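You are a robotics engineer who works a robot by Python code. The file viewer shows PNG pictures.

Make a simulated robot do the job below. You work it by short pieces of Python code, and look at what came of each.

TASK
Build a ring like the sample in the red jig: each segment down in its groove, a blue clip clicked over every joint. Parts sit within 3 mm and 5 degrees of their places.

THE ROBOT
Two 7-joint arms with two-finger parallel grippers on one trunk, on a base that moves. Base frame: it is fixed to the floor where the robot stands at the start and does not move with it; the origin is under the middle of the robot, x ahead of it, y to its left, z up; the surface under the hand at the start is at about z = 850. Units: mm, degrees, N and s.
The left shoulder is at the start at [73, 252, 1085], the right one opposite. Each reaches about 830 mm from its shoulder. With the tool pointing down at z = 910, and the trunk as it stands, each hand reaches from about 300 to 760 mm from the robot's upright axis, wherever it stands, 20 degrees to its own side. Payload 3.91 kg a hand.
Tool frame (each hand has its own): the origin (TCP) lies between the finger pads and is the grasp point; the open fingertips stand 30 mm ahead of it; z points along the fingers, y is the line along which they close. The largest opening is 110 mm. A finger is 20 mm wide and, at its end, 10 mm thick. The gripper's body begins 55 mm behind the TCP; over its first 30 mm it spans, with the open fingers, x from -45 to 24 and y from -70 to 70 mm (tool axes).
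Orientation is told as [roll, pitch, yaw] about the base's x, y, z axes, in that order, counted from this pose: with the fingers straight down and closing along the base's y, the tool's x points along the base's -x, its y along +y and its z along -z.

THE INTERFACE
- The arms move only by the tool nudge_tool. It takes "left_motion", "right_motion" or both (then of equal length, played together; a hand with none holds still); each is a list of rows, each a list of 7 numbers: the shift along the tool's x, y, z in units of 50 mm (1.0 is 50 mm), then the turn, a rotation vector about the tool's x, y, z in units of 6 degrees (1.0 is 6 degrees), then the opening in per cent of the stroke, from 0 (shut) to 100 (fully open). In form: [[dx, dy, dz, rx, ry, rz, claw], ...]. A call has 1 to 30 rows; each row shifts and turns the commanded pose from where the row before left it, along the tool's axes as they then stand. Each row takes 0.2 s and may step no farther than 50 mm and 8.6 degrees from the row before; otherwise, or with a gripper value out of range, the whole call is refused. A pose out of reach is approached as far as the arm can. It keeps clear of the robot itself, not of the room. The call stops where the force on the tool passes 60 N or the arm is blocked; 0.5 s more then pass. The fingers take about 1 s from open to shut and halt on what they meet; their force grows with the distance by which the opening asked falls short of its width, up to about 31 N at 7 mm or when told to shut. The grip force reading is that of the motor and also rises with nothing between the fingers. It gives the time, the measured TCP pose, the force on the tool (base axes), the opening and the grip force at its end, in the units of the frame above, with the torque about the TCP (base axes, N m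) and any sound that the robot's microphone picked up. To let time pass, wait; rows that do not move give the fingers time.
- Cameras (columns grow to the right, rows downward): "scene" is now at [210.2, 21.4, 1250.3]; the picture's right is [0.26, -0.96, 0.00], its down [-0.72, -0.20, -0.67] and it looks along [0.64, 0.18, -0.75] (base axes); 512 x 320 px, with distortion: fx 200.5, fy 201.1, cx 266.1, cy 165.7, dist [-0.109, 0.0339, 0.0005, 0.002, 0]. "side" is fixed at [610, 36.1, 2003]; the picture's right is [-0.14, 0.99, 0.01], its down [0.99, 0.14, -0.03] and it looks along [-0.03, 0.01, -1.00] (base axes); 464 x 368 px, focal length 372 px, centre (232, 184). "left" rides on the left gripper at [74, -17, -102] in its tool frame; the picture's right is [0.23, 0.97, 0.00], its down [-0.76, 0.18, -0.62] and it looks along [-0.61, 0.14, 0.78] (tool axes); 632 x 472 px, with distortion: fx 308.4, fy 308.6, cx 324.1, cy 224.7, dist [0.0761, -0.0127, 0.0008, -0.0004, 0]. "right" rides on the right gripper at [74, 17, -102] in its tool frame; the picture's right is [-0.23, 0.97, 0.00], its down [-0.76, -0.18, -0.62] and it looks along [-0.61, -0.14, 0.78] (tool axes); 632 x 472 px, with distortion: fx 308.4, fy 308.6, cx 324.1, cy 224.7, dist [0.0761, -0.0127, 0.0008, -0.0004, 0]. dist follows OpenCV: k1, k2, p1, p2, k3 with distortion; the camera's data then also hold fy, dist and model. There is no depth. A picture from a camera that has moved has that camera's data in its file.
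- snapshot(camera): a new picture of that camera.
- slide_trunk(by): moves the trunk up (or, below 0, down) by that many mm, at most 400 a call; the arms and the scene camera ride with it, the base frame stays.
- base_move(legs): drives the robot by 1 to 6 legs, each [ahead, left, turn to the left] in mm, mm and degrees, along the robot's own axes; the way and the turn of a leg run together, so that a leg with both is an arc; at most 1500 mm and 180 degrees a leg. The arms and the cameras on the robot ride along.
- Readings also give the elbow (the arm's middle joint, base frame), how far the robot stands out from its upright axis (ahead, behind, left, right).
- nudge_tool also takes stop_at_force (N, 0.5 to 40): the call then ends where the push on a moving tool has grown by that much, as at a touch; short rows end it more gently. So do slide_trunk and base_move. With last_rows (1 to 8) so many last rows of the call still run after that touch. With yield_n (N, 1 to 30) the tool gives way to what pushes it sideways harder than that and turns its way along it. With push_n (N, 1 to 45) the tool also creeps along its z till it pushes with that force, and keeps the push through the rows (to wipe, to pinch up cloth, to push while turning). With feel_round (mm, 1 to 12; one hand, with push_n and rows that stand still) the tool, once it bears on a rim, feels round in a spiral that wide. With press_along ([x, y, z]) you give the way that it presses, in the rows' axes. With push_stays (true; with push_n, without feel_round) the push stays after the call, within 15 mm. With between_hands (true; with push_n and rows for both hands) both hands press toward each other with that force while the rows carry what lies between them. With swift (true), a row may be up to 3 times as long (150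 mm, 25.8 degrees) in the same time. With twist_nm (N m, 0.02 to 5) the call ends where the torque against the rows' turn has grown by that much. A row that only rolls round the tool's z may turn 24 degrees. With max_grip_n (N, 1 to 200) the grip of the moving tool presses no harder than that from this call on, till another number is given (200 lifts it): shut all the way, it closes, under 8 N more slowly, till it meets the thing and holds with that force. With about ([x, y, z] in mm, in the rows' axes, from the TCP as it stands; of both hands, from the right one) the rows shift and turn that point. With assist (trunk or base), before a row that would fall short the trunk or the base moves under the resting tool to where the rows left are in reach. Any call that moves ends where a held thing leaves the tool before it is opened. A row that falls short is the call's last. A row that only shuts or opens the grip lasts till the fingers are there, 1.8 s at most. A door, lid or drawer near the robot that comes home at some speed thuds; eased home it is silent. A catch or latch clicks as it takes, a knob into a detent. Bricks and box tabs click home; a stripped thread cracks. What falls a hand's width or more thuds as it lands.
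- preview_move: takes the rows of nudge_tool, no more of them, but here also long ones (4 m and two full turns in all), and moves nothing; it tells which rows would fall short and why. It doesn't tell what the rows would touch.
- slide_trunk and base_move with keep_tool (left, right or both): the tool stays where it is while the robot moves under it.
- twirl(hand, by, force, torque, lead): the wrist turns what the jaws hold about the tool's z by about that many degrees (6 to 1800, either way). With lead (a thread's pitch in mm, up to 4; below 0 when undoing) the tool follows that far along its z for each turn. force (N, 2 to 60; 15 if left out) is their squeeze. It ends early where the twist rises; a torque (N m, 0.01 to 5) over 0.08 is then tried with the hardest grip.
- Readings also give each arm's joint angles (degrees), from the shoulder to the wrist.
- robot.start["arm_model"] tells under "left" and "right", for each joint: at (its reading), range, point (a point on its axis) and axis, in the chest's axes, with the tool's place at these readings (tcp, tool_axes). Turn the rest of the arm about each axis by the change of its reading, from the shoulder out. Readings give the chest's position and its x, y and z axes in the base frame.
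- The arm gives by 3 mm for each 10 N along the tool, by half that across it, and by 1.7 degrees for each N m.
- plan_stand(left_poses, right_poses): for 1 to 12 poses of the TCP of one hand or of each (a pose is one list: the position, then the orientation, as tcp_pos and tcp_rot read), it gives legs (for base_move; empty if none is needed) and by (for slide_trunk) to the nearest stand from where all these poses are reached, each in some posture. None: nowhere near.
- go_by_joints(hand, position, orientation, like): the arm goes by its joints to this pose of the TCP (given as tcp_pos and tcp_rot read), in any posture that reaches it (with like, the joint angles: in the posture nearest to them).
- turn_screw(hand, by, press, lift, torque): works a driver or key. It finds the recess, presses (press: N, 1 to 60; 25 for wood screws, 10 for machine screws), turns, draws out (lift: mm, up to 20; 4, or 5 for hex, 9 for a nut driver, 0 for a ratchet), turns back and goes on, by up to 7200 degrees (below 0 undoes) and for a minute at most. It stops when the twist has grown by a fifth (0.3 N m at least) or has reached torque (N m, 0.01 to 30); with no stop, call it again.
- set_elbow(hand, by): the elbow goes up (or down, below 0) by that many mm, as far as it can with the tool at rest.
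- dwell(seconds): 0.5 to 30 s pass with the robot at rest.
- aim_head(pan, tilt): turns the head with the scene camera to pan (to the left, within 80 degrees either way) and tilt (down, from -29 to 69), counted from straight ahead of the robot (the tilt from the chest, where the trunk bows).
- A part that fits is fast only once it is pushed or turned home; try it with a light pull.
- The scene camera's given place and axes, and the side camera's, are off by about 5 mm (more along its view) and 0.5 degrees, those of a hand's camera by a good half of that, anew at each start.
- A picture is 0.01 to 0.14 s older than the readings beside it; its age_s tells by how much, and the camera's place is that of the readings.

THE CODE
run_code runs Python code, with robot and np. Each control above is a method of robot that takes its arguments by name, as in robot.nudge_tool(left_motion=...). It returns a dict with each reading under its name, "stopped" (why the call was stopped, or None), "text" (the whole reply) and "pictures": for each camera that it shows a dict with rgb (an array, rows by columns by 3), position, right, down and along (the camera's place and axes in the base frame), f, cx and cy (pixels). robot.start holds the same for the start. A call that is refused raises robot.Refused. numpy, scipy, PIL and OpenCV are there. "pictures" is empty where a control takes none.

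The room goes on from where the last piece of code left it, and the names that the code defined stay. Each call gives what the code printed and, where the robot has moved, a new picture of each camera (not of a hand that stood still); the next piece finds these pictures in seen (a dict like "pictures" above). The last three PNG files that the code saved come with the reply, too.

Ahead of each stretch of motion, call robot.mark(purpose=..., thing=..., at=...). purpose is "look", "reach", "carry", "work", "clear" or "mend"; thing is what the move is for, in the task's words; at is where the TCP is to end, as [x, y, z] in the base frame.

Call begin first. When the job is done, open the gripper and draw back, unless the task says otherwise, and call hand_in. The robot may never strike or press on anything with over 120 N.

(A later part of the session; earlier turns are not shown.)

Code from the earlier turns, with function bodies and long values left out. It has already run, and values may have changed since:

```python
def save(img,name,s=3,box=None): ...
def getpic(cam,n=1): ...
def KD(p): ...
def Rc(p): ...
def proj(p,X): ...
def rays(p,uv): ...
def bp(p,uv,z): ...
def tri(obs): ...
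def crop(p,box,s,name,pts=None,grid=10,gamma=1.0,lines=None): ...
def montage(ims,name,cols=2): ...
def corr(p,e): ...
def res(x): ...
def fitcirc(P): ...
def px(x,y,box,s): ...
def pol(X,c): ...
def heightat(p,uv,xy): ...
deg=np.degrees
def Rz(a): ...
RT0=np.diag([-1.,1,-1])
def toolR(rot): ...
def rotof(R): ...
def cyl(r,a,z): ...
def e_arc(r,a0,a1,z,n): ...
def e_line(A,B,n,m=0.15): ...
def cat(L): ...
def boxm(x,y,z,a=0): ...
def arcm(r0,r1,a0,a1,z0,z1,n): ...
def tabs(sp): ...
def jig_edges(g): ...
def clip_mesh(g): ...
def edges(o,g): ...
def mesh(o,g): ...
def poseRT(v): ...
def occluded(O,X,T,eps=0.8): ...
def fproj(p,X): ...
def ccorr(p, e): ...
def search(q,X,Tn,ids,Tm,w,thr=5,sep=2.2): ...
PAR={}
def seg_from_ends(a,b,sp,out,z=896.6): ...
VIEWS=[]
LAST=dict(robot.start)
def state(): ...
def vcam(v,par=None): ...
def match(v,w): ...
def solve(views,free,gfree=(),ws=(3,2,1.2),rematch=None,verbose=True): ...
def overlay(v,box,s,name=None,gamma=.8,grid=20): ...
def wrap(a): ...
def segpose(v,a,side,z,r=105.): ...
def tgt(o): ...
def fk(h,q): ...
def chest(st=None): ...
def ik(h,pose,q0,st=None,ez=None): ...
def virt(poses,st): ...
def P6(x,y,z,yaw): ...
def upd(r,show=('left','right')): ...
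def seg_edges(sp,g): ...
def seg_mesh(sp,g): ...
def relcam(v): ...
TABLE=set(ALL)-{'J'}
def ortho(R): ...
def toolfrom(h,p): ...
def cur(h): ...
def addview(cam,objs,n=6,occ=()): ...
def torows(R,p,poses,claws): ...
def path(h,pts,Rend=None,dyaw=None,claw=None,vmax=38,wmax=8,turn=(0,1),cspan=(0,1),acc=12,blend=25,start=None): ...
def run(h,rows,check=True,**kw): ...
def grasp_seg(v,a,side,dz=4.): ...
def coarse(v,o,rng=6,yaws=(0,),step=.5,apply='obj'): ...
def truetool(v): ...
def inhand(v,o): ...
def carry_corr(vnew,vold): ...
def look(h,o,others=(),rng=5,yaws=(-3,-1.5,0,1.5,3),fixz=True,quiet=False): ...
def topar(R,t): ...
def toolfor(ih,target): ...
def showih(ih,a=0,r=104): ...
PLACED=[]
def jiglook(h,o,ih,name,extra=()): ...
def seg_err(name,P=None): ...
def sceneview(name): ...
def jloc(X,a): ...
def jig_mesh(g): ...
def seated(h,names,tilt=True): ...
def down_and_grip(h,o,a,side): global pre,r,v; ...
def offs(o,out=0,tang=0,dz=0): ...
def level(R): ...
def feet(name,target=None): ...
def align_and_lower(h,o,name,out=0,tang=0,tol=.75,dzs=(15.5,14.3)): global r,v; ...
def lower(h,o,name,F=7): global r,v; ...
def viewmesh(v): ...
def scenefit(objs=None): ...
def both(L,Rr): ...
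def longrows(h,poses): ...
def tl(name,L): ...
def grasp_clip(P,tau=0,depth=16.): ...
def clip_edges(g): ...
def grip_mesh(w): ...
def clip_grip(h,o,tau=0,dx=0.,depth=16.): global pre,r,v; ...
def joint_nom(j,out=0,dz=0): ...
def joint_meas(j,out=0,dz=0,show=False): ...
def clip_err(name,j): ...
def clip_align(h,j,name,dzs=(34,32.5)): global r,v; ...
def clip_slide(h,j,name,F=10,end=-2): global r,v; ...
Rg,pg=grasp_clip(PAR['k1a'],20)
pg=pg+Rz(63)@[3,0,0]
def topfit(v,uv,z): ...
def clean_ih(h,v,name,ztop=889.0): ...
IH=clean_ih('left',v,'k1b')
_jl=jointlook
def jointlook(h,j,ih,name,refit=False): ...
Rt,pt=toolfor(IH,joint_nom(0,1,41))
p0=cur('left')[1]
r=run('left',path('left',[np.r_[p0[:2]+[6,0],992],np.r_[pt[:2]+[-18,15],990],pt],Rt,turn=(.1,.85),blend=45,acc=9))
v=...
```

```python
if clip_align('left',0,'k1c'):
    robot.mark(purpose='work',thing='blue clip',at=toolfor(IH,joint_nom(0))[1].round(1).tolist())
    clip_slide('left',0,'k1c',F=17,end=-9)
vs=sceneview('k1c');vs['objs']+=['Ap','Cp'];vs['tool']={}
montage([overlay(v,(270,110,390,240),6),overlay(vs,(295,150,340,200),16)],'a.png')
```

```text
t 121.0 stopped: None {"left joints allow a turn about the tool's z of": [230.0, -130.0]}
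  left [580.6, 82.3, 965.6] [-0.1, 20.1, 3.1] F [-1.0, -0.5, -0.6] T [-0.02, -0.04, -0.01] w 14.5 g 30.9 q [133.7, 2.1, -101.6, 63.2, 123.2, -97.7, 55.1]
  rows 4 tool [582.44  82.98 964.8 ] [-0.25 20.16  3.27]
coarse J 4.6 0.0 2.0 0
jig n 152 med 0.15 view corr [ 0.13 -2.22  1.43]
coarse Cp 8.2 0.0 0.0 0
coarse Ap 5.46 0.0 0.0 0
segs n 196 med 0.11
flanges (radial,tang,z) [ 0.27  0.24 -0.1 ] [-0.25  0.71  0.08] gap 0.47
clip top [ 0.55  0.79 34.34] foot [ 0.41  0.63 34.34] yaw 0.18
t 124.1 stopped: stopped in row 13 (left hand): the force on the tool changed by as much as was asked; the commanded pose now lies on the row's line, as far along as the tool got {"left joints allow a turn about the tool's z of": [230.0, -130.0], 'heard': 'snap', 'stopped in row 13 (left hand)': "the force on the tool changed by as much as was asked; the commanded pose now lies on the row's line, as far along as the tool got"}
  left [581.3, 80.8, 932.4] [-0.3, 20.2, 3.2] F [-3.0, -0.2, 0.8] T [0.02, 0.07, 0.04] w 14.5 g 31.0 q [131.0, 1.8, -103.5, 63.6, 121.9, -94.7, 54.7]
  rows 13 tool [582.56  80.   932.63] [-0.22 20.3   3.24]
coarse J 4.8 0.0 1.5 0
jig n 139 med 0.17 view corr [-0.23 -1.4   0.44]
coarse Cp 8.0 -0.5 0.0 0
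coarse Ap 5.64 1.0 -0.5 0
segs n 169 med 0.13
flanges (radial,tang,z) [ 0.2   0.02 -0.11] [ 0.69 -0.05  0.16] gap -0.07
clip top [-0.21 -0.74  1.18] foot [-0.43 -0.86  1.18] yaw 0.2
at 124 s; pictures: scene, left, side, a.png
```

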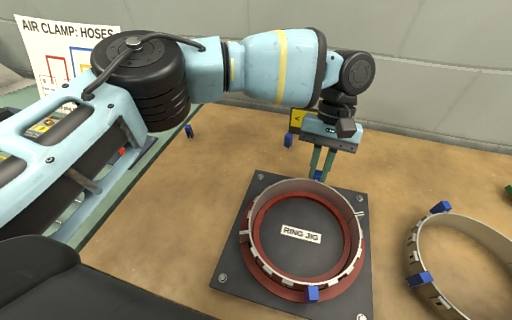

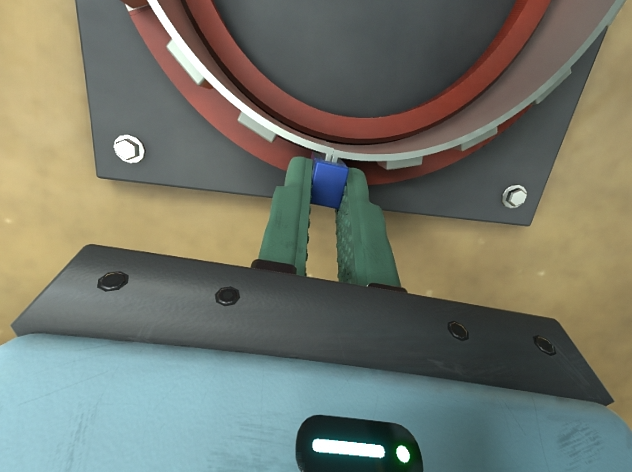

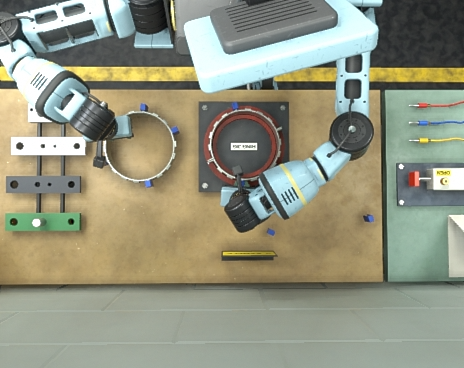

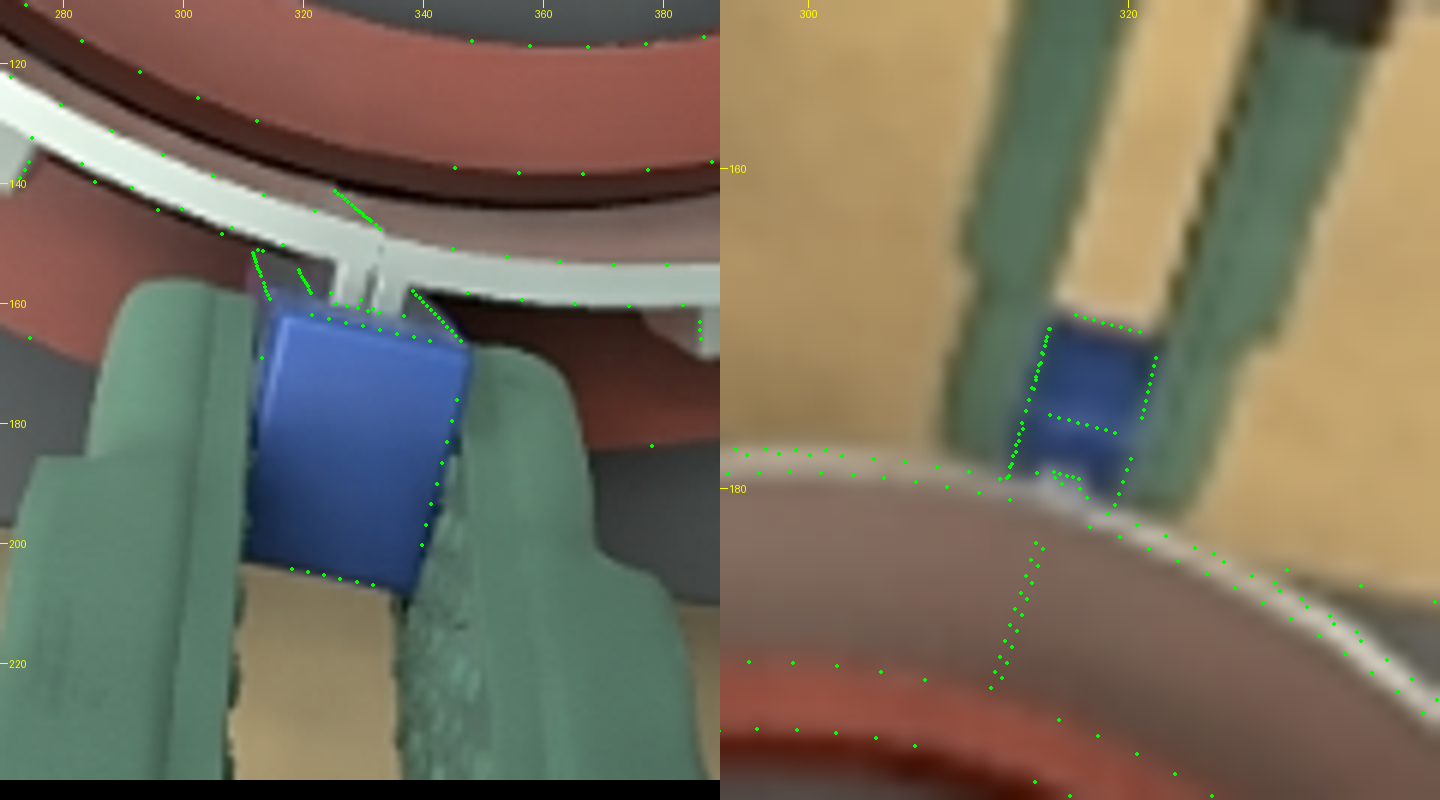

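```python
def vrow(h,dz,c=0): R,_=cur(h);return [*(R.T@[0,0,dz]/50).tolist(),0,0,0,c]
def pull_release(h,j,name,pname):
    global v,r
    before=v['p']['rgb'][140:200,300:350].copy()
    r=run(h,[vrow(h,2),vrow(h,1.7)]+[[0]*7]*3,check=False);F=r[h+'_mean force'][2]
    d=np.abs(getpic(h,6)['rgb'][140:200,300:350]-before).mean();print('pull',F,'picture change',d,r.get('heard'))
    if F>-1.5 or r.get('heard'): return False
    p0=cur(h)[1];robot.mark(purpose='clear',thing='blue clip',at=np.r_[p0[:2],985].round(1).tolist())
    r=run(h,[vrow(h,-2.5),vrow(h,-2.2),[0]*7,[0]*6+[18],[0]*6+[34]],check=False)
    v=jointlook(h,j,IH,name,True);PAR[pname]=np.r_[joint_meas(j),0,0];PLACED.append(pname);return True
def goto_clip(h,o,thing,zc=985):
    global v,r
    Rg,pg=grasp_clip(PAR[o]);p0=cur(h)[1]
    robot.mark(purpose='reach',thing=thing,at=pg.round(1).tolist())
    r=run(h,path(h,[np.r_[p0[:2],zc+5],np.r_[pg[:2],zc-10],pg+[0,0,36]],Rg,claw=45,turn=(.1,.9),blend=28))
    if r: PAR[o+'a']=PAR[o].copy();v=look(h,o+'a',rng=8,yaws=(-4,0,4))
if pull_release('left',0,'k1c','k1p'):
    goto_clip('left','k2','blue clip at the far left')
    montage([overlay(v,(280,100,370,210),7),crop(v['p'],(280,100,370,210),7,None,gamma=.5)],'a.png')
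```

```text
t 125.1 stopped: None {'left_mean force': [-3.4, 0.45, -4.74], 'right_mean force': [0.07, 0.6, 0.02], "left joints allow a turn about the tool's z of": [230.0, -130.0]}
  left [580.1, 80.7, 933.5] [-0.3, 20.0, 3.0] F [-3.2, 0.5, -4.6] T [-0.23, -0.13, 0.02] w 14.5 g 31.0 q [131.2, 2.1, -103.2, 64.2, 121.7, -94.6, 54.9]
  rows 5 tool [580.76  82.19 934.17] [-0.23 20.05  3.06]
pull -4.74 picture change 6.404222 None
t 126.6 stopped: None {'left_mean force': [-0.65, -0.34, -0.21], 'right_mean force': [-0.06, 0.0, 0.13], "left joints allow a turn about the tool's z of": [230.0, -130.0]}
  left [582.2, 82.1, 932.3] [0.2, 19.9, 3.3] F [0.0, 0.5, 0.1] T [0.04, -0.04, -0.03] w 37.6 g 0.0 q [131.0, 1.9, -103.4, 64.1, 121.3, -94.6, 55.1]
  rows 5 tool [581.16  81.79 932.91] [ 0.19 19.84  3.44]
coarse J 5.03 -1.0 3.0 0
jig n 136 med 0.21 view corr [ 1.05 -2.57 -0.04]
coarse Cp 8.14 0.0 0.0 0
coarse Ap 5.49 0.0 0.0 0
segs n 164 med 0.11
flanges (radial,tang,z) [ 0.28 -0.13 -0.1 ] [ 0.51 -0.11  0.17] gap 0.02
clip n 77 med 0.24 (array([ 6.29, -0.15, 14.38]), array([  0.17,  -0.61, -18.7 ]))
clip top [ 0.08 -0.12  0.73] foot [-0.73 -0.42  0.74] yaw 0.48
t 130.2 stopped: None {"left joints allow a turn about the tool's z of": [210.0, -130.0]}
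  left [622.9, 476.1, 938.5] [0.2, 0.2, 24.1] F [-0.6, 0.3, -0.1] T [0.02, 0.0, 0.02] w 49.4 g 0.0 q [137.2, 45.4, -111.3, 71.4, 104.0, -85.2, 39.4]
  rows 16 tool [623.01 475.59 938.43] [ 0.17  0.33 24.03]
coarse k2a 4.88 -0.20000000000000462 1.5999999999999943 4
look 70 k2a [619.49 479.45 891.22  25.87] n 91 med 0.18
at 130 s; pictures: scene, left, side, a.png
```

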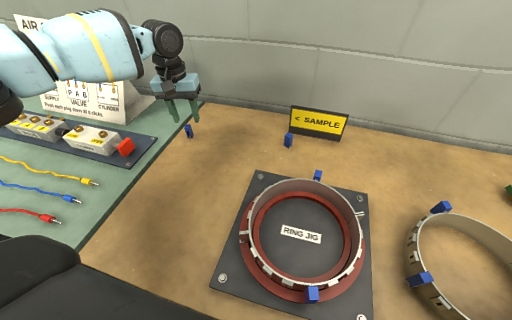

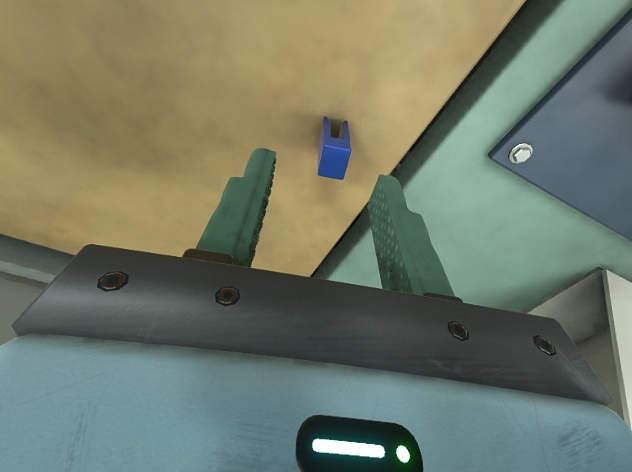

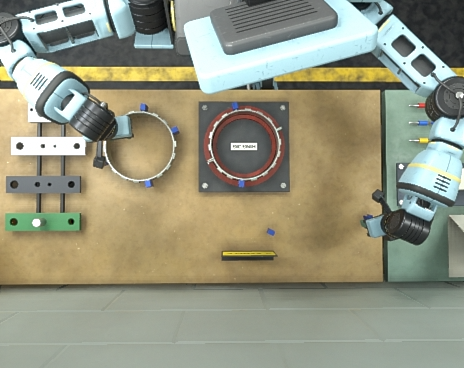

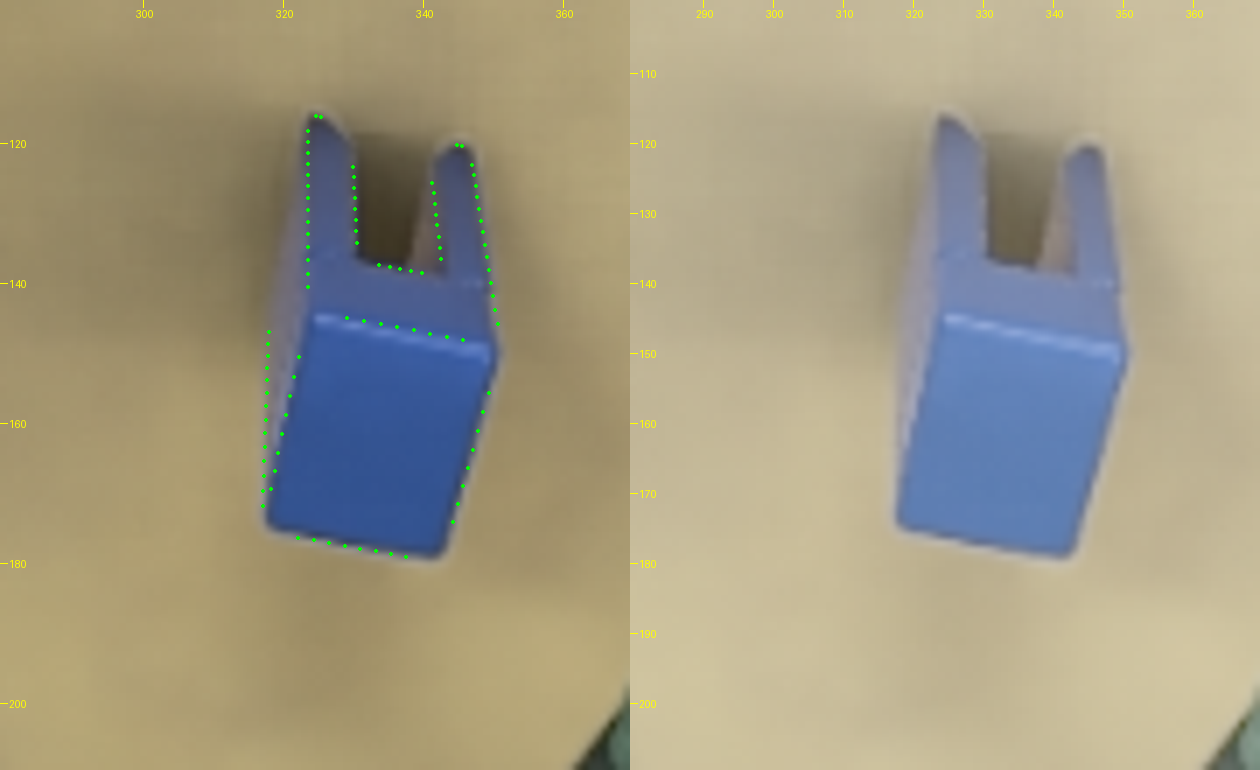

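```python
def carry_clip(h,o,j):
    global v,r,IH
    PAR[o+'a'][2]=889.5
    if clip_grip(h,o+'a',dx=.5) is None: return False
    IH=clean_ih(h,v,o+'b',PAR[o+'b'][2]-1.8);print(showih(IH,0,0));TABLE.discard(o)
    if not 13.5<LAST[h+'_width']<15.3: return False
    Rt,pt=toolfor(IH,joint_nom(j,1.5,41));p0=cur(h)[1];d=(p0-pt)[:2];d/=np.linalg.norm(d)
    robot.mark(purpose='carry',thing='blue clip',at=toolfor(IH,joint_nom(j))[1].round(1).tolist())
    r=run(h,path(h,[np.r_[p0[:2],996],np.r_[pt[:2]+d*22,996],pt],Rt,turn=(.08,.88),blend=45,acc=9,wmax=8.3))
    if not r: return False
    v=jointlook(h,j,IH,o+'c');return True
print(carry_clip('left','k2',1))
overlay(v,(260,80,400,230),6,'a.png')
```

```text
t 132.2 stopped: None {"left joints allow a turn about the tool's z of": [210.0, -130.0]}
  left [620.7, 482.6, 905.0] [-0.4, -0.1, 25.7] F [-0.6, -1.0, 0.1] T [0.03, 0.03, 0.02] w 49.4 g 0.1 q [133.8, 46.8, -111.2, 72.4, 102.4, -81.5, 40.8]
  rows 6 tool [620.62 483.86 904.69] [-0.37 -0.08 25.69]
coarse k2a 4.72 0.9999999999999964 2.1999999999999957 0
look 71 k2a [619.85 481.41 890.67  26.06] n 85 med 0.13
err [ 1.27 -1.86  0.02] [-0.37 -0.08 25.69] [ 0.    0.   26.06]
t 134.0 stopped: None {'left_mean force': [-0.01, 0.02, -0.06], 'right_mean force': [0.2, 0.05, 0.08], "left joints allow a turn about the tool's z of": [210.0, -130.0]}
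  left [621.8, 481.0, 904.1] [-0.4, -0.1, 25.9] F [0.0, 0.0, 0.4] T [-0.02, 0.0, 0.03] w 14.5 g 29.1 q [133.6, 46.5, -111.0, 72.4, 102.3, -81.6, 41.2]
  rows 7 tool [623.5  481.42 905.19] [-0.39 -0.08 25.88]
coarse k2b 4.89 2.400000000000001 -0.5999999999999996 1.5
look 72 k2b [622.19 480.49 890.91  26.55   0.53   0.11] n 67 med 0.12
(array([ 1.78, -1.78, 14.03]), array([0.37, 0.37, 0.07])) (array([ 1.61, -0.17, 14.28]), array([0.67, 0.93, 0.19]))
(array([ 0.48,  0.09, 16.08]), array([0.  , 0.  , 0.08]))
t 138.5 stopped: None {"left joints allow a turn about the tool's z of": [190.0, -160.0]}
  left [518.2, -28.0, 975.9] [-0.1, 0.0, -56.7] F [-0.1, 0.6, -0.8] T [0.03, -0.02, -0.04] w 14.5 g 28.7 q [138.5, -5.1, -96.5, 82.3, 108.9, -84.6, 20.9]
  rows 20 tool [518.91 -28.42 976.34] [  0.02   0.05 -56.6 ]
coarse J 4.53 -0.5 1.0 0
jig n 101 med 0.12 view corr [ 0.43 -1.14 -0.09]
coarse Dp 6.63 -0.5 0.0 0
coarse Cp 5.43 0.0 0.0 0
segs n 170 med 0.16
flanges (radial,tang,z) [-0.8  -0.68  0.07] [-0.36  0.02  0.48] gap 0.7
clip top [ 4.47 -1.85 39.24] foot [ 4.41 -1.85 39.24] yaw 0.22
True
at 138 s; pictures: scene, left, side, a.png
```

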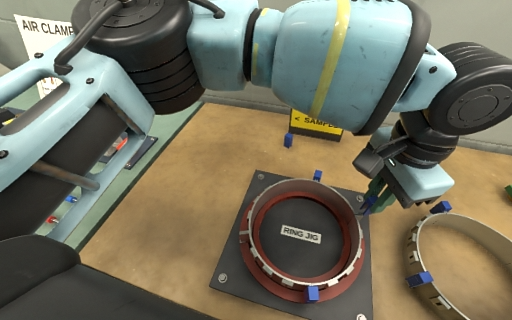

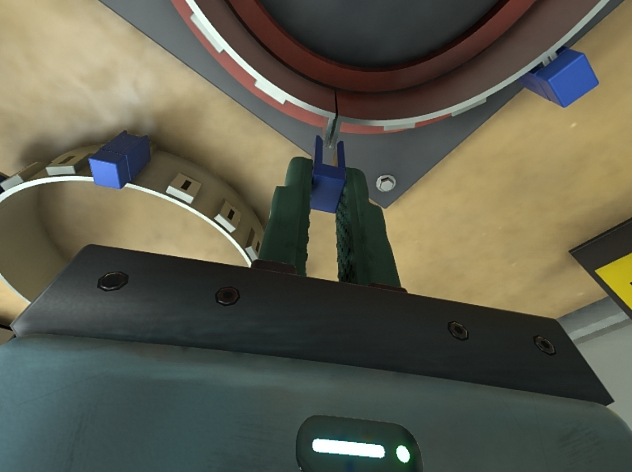

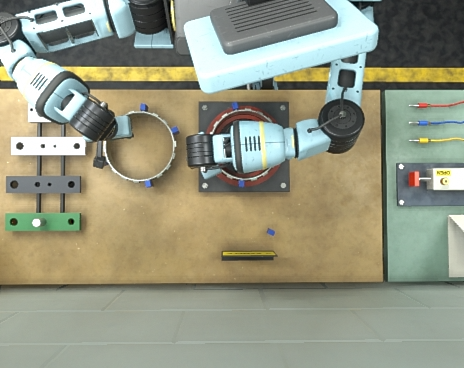

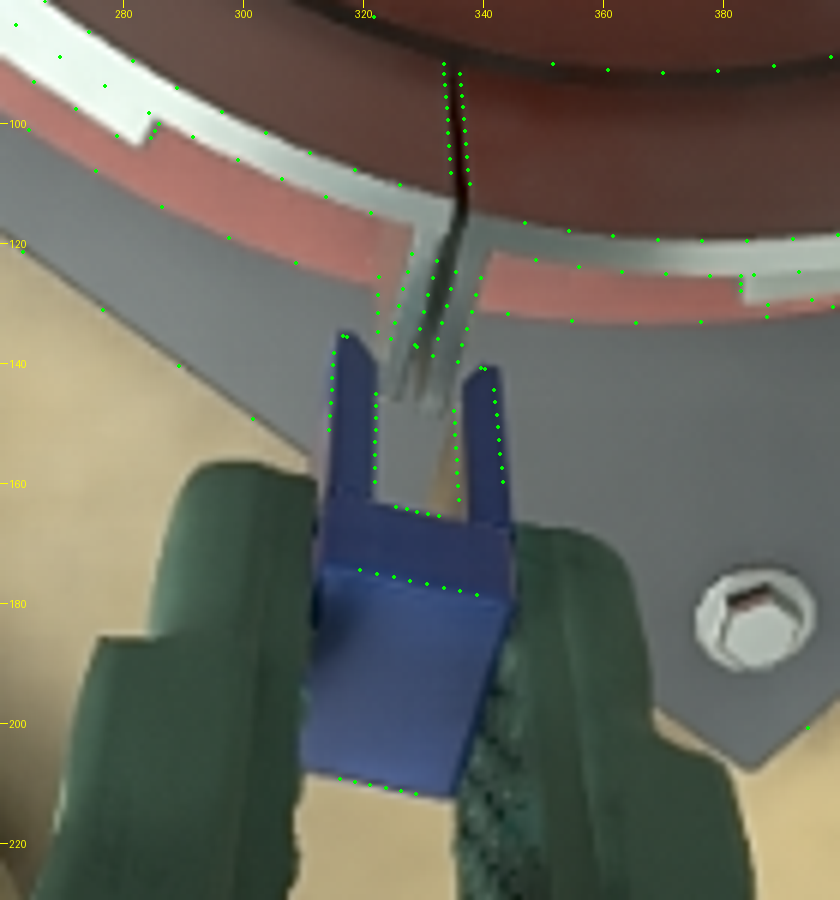

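```python
IH=(IH[0],IH[1]+[0,.35,0]);R,t=truetool(v);PAR['k2c']=topar(R@IH[0],R@IH[1]+t)
if clip_align('left',1,'k2c'):
    robot.mark(purpose='work',thing='blue clip',at=toolfor(IH,joint_nom(1))[1].round(1).tolist())
    clip_slide('left',1,'k2c',F=17,end=-9)
vs=sceneview('k2c');vs['objs']+=['Dp','Cp'];vs['tool']={}
montage([overlay(v,(270,110,390,240),6),overlay(vs,(345,185,390,235),16)],'a.png')
```

```text
t 139.4 stopped: None {"left joints allow a turn about the tool's z of": [190.0, -160.0]}
  left [518.7, -26.2, 968.7] [-0.1, 0.0, -56.7] F [-0.2, -0.6, -0.1] T [-0.05, 0.01, 0.0] w 14.5 g 28.0 q [137.9, -4.7, -96.9, 83.2, 108.3, -84.0, 21.3]
  rows 3 tool [517.39 -26.09 968.85] [ -0.18   0.08 -56.81]
coarse J 4.35 -1.5 2.0 0
jig n 101 med 0.15 view corr [ 0.95 -1.33  0.91]
coarse Dp 7.06 0.0 0.0 0
coarse Cp 5.57 0.5 0.0 0
segs n 159 med 0.15
flanges (radial,tang,z) [-0.83 -0.81  0.1 ] [-0.32  0.24  0.36] gap 1.05
clip top [ 2.22 -0.97 32.92] foot [ 2.2  -1.06 32.92] yaw 0.13
t 142.5 stopped: stopped in row 12 (left hand): the force on the tool changed by as much as was asked; the commanded pose now lies on the row's line, as far along as the tool got {"left joints allow a turn about the tool's z of": [190.0, -160.0], 'heard': 'snap', 'stopped in row 12 (left hand)': "the force on the tool changed by as much as was asked; the commanded pose now lies on the row's line, as far along as the tool got"}
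  left [516.8, -22.8, 937.2] [-0.1, -0.1, -56.7] F [-0.2, -2.0, 1.2] T [-0.03, 0.04, 0.01] w 14.5 g 28.1 q [134.7, -4.2, -98.7, 85.0, 105.0, -81.7, 22.3]
  rows 12 tool [518.01 -22.85 937.1 ] [ -0.18  -0.04 -56.69]
coarse J 4.22 -0.5 1.5 0
jig n 83 med 0.17 view corr [ 0.03 -1.21  0.28]
coarse Dp 7.09 0.5 0.0 0
coarse Cp 4.68 0.0 0.5 0
segs n 143 med 0.16
flanges (radial,tang,z) [-0.91  0.13  0.47] [-1.09  0.16  0.45] gap 0.03
clip top [-0.11  0.14  0.32] foot [-0.04  0.05  0.32] yaw 0.22
at 142 s; pictures: scene, left, side, a.png
```

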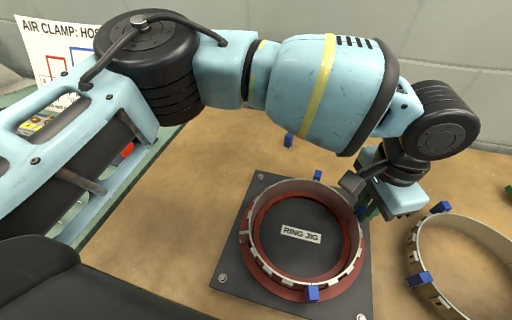

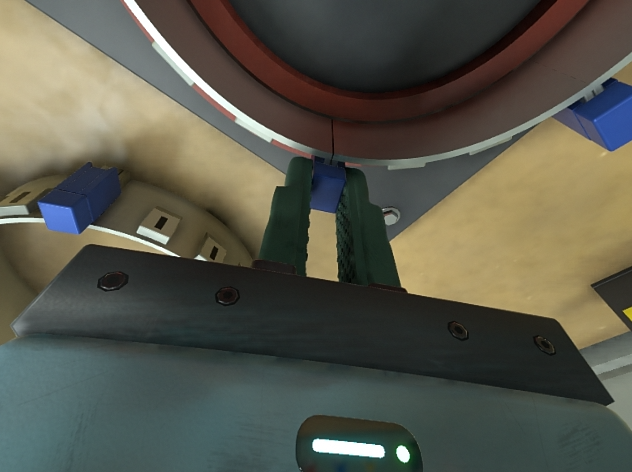

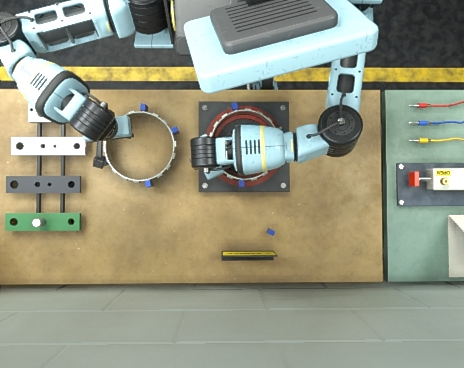

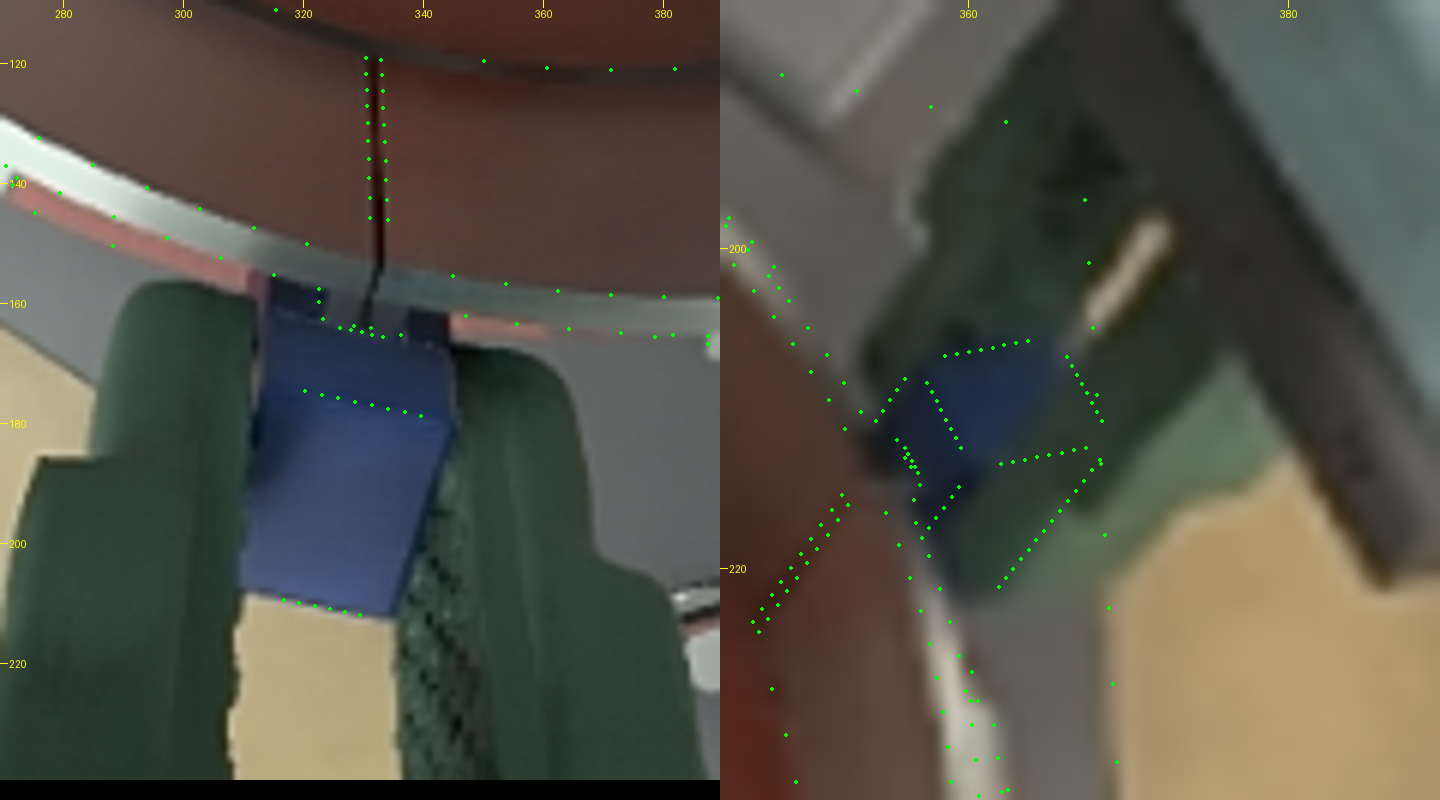

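```python
sg=tri([(vcam(VIEWS[0]),np.array((256.5,90.3))),(vcam(VIEWS[1]),np.array((277,255.8)))]);print('sign corner',sg)
if pull_release('left',1,'k2c','k2p') and (sg[0][2]<950 or sg[0][0]>785):
    goto_clip('left','k3','last blue clip')
    montage([overlay(v,(280,100,370,210),7),crop(v['p'],(280,100,370,210),7,None,gamma=.5)],'a.png')
```

```text
sign corner (array([761.2 , 205.14, 947.61]), [array([-0.2, -0. ]), array([-0.2,  0. ])])
t 143.5 stopped: None {'left_mean force': [0.11, -0.9, -3.77], 'right_mean force': [-0.29, 0.09, 0.13], "left joints allow a turn about the tool's z of": [190.0, -160.0]}
  left [518.4, -22.9, 939.7] [-0.5, -0.2, -56.7] F [-0.2, 0.1, -4.7] T [-0.21, 0.13, 0.0] w 14.5 g 28.3 q [134.7, -3.9, -98.3, 85.0, 105.3, -81.9, 22.2]
  rows 5 tool [518.26 -22.62 939.71] [ -0.55  -0.21 -56.55]
pull -3.77 picture change 4.2769256 None
t 145.0 stopped: None {'left_mean force': [-0.23, -0.16, 0.12], 'right_mean force': [-0.09, 0.06, 0.0], "left joints allow a turn about the tool's z of": [190.0, -150.0]}
  left [517.5, -22.7, 935.3] [0.2, -0.3, -56.6] F [-0.1, 1.2, 0.4] T [-0.03, -0.03, 0.02] w 37.4 g 0.0 q [134.6, -4.0, -98.7, 85.5, 104.4, -81.6, 22.8]
  rows 5 tool [517.79 -22.99 936.19] [  0.29  -0.23 -56.71]
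coarse J 4.13 0.0 0.5 0
jig n 84 med 0.17 view corr [-0.19 -0.3   0.16]
coarse Dp 6.66 0.0 -0.5 0
coarse Cp 4.88 0.5 0.0 0
segs n 147 med 0.14
flanges (radial,tang,z) [-0.8   0.16  0.26] [-0.95  0.2   0.5 ] gap 0.05
clip n 58 med 0.26 (array([-0.68, -0.13, 14.78]), array([ 0.07, -0.28,  0.48]))
clip top [ 0.01 -0.44  0.59] foot [-0.11 -0.45  0.59] yaw 0.28
t 148.2 stopped: None {"left joints allow a turn about the tool's z of": [100.0, -240.0]}
  left [703.4, 187.8, 937.7] [-0.6, 0.1, -105.1] F [0.3, -0.1, 0.5] T [0.01, 0.0, 0.0] w 50.3 g 0.0 q [127.3, 6.6, -96.7, 48.8, 99.0, -90.5, -71.3]
  rows 13 tool [703.73 188.26 937.  ] [  -0.51    0.12 -105.01]
coarse k3a 5.37 -1.400000000000004 0.399999999999995 0
look 78 k3a [ 700.7   188.92  890.76 -105.95] n 79 med 0.10
at 148 s; pictures: scene, left, side, a.png
```

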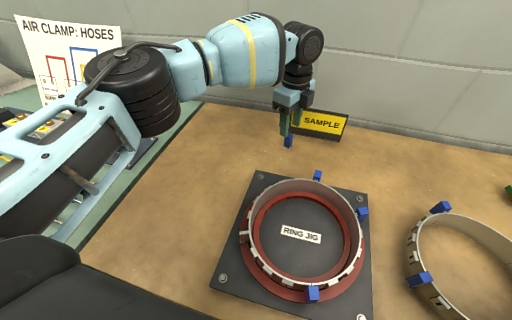

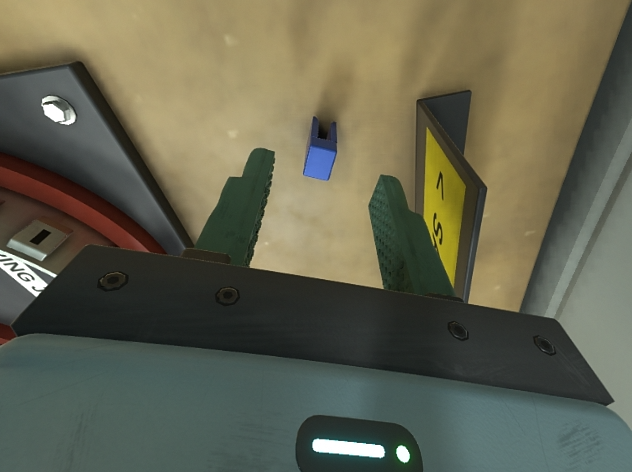

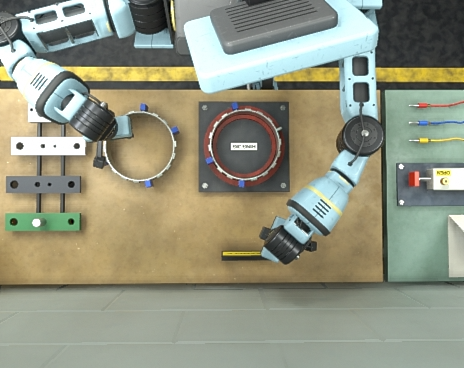

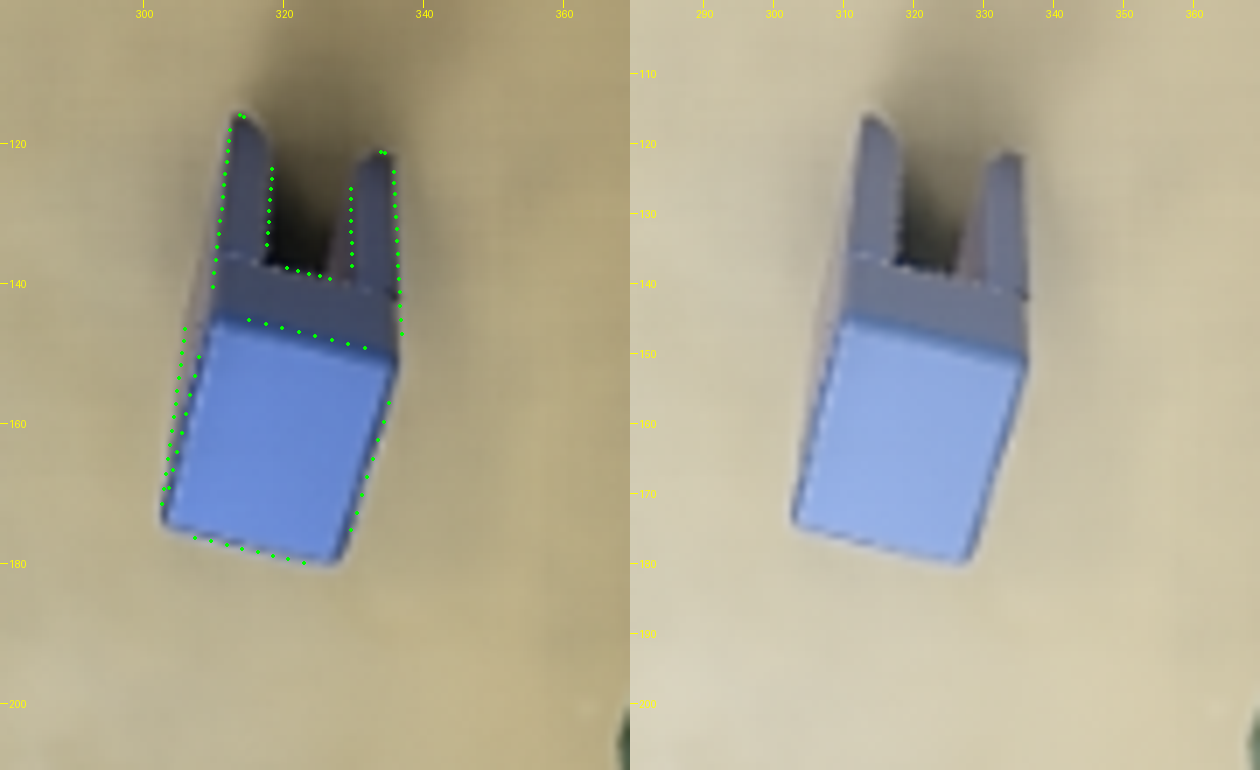

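```python
print(carry_clip('left','k3',3))
overlay(v,(260,80,400,230),6,'a.png')
```

```text
t 150.3 stopped: None {"left joints allow a turn about the tool's z of": [100.0, -240.0]}
  left [698.6, 188.2, 904.8] [-0.1, 0.0, -105.6] F [-0.1, -0.6, 0.9] T [0.02, 0.03, 0.01] w 50.3 g 0.0 q [124.3, 8.2, -96.9, 52.6, 96.9, -87.2, -69.6]
  rows 6 tool [699.06 187.58 904.06] [  -0.08   -0.06 -105.56]
coarse k3a 5.08 0.3999999999999968 -0.8000000000000025 0
look 79 k3a [ 700.94  188.97  891.02 -106.03] n 88 med 0.15
err [ 1.35  1.43 -0.96] [  -0.08   -0.06 -105.56] [   0.      0.   -106.03]
t 152.1 stopped: None {'left_mean force': [0.09, 0.06, -0.15], 'right_mean force': [-0.14, -0.13, -0.11], "left joints allow a turn about the tool's z of": [100.0, -240.0]}
  left [701.7, 185.5, 904.5] [0.2, -0.3, -106.1] F [-0.6, -0.3, 0.1] T [0.02, 0.0, 0.01] w 14.5 g 29.1 q [124.2, 8.1, -96.7, 52.2, 96.8, -87.2, -70.2]
  rows 7 tool [699.58 186.56 902.81] [   0.12   -0.21 -105.98]
coarse k3b 4.46 -0.5999999999999996 0.6000000000000005 1.5
look 80 k3b [ 700.34  189.2   890.47 -104.94    0.19   -0.18] n 61 med 0.12
(array([ 1.86,  1.46, 13.03]), array([-0.48,  0.08,  0.06])) (array([ 2.79, -0.02, 12.33]), array([1.04, 0.07, 0.03]))
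(array([ 1.66,  0.25, 14.13]), array([0.  , 0.  , 0.21]))
t 156.9 stopped: None {"left joints allow a turn about the tool's z of": [30.0, -330.0]}
  left [392.4, 171.4, 977.2] [0.0, -0.2, 123.5] F [1.0, 0.3, -1.2] T [0.02, -0.01, 0.02] w 14.4 g 28.6 q [131.7, 33.7, -84.0, 131.8, 104.9, -92.9, -145.5]
  rows 22 tool [393.11 172.9  975.88] [ -0.    -0.14 123.54]
coarse J 5.01 -1.5 4.0 0
jig n 111 med 0.14 view corr [ 1.87 -3.69  1.01]
coarse Ap 5.4 0.5 0.0 0
coarse Bp 6.29 -0.5 -0.5 0
segs n 174 med 0.09
flanges (radial,tang,z) [-0.69 -0.38  0.12] [-0.42 -0.82  0.17] gap -0.44
clip top [-2.43 -1.36 41.87] foot [-2.52 -1.32 41.87] yaw 0.46
True
at 157 s; pictures: scene, left, side, a.png
```

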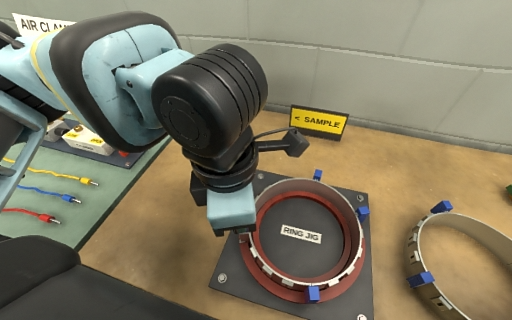

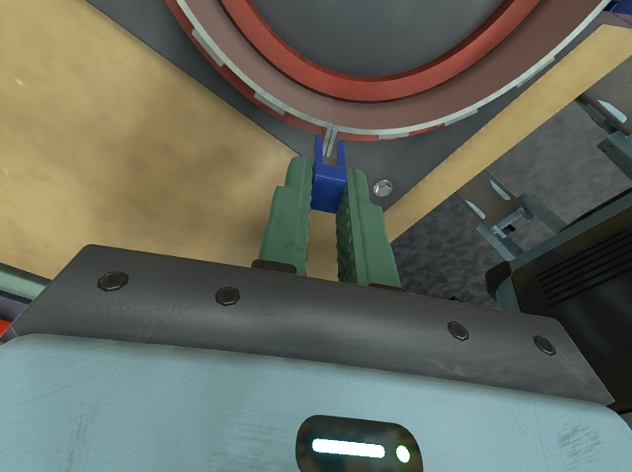

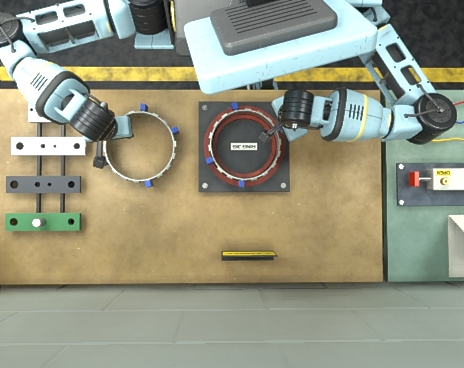

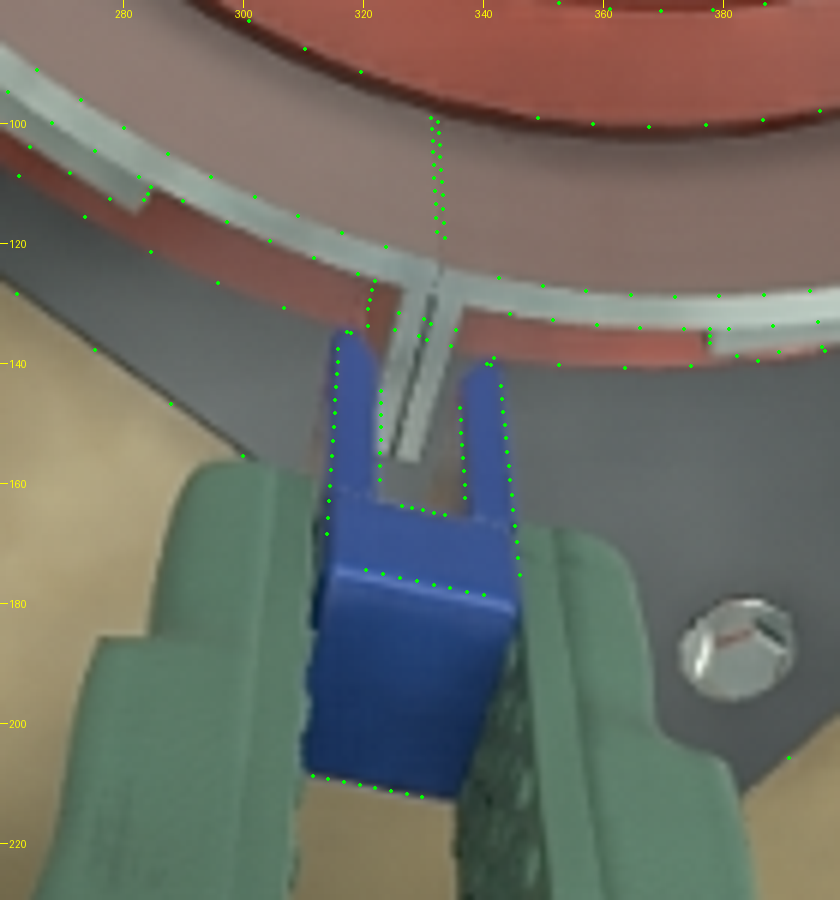

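```python
IH=(IH[0],IH[1]+[-.75,.1,1.2]);R,t=truetool(v);PAR['k3c']=topar(R@IH[0],R@IH[1]+t)
if clip_align('left',3,'k3c'):
    robot.mark(purpose='work',thing='blue clip',at=toolfor(IH,joint_nom(3))[1].round(1).tolist())
    clip_slide('left',3,'k3c',F=17,end=-9)
overlay(v,(270,110,390,240),6,'a.png')
```

```text
t 158.0 stopped: None {"left joints allow a turn about the tool's z of": [30.0, -330.0]}
  left [389.6, 172.6, 971.3] [0.0, -0.2, 123.1] F [0.1, 0.1, -0.9] T [0.0, 0.01, 0.0] w 14.4 g 29.0 q [131.0, 33.9, -84.3, 132.8, 104.0, -92.6, -145.4]
  rows 4 tool [389.39 174.05 970.46] [  0.02  -0.12 123.01]
coarse J 5.05 -2.0 4.0 0
jig n 107 med 0.15 view corr [ 2.27 -3.9   0.44]
coarse Ap 5.08 0.5 0.0 0
coarse Bp 5.97 0.0 0.0 0
segs n 167 med 0.09
flanges (radial,tang,z) [-0.72 -0.62  0.21] [-0.47 -0.86  0.35] gap -0.25
clip top [ 0.98  1.08 34.53] foot [ 0.88  1.12 34.53] yaw -0.11
t 158.7 stopped: None {"left joints allow a turn about the tool's z of": [30.0, -330.0]}
  left [390.3, 173.8, 967.2] [-0.1, -0.7, 123.0] F [-0.7, -0.7, -0.9] T [0.07, 0.02, -0.04] w 14.4 g 28.5 q [130.8, 33.8, -84.7, 132.6, 103.8, -92.8, -145.6]
  rows 2 tool [390.4  173.92 968.12] [ -0.03  -0.56 122.95]
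coarse J 5.08 -2.0 3.0 0
jig n 104 med 0.16 view corr [ 1.89 -3.06 -0.01]
coarse Ap 5.16 0.0 0.0 0
coarse Bp 5.79 -0.5 0.0 0
segs n 160 med 0.07
flanges (radial,tang,z) [-0.68 -0.55  0.17] [-0.45 -0.81  0.27] gap -0.25
clip top [ 1.41  0.12 31.85] foot [ 1.67  0.1  31.85] yaw -0.12
t 161.7 stopped: stopped in row 12 (left hand): the force on the tool changed by as much as was asked; the commanded pose now lies on the row's line, as far along as the tool got {"left joints allow a turn about the tool's z of": [20.0, -320.0], 'heard': 'snap', 'stopped in row 12 (left hand)': "the force on the tool changed by as much as was asked; the commanded pose now lies on the row's line, as far along as the tool got"}
  left [391.4, 173.1, 936.7] [0.0, -0.3, 122.9] F [-1.4, -0.7, 0.9] T [-0.02, 0.01, -0.07] w 14.4 g 28.9 q [127.6, 34.1, -88.1, 133.8, 98.2, -90.5, -145.3]
  rows 12 tool [390.46 173.82 935.37] [  0.    -0.36 122.92]
coarse J 5.06 -2.0 3.0 0
jig n 93 med 0.18 view corr [ 2.53 -3.18  1.07]
coarse Ap 5.04 0.0 0.0 0
coarse Bp 5.14 0.0 0.5 0
segs n 134 med 0.09
flanges (radial,tang,z) [-0.7  -0.61  0.15] [ 0.19 -0.89  0.18] gap -0.27
clip top [ 0.21 -0.33  0.27] foot [ 0.33 -0.32  0.27] yaw -0.2
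at 162 s; pictures: scene, left, side, a.png
```

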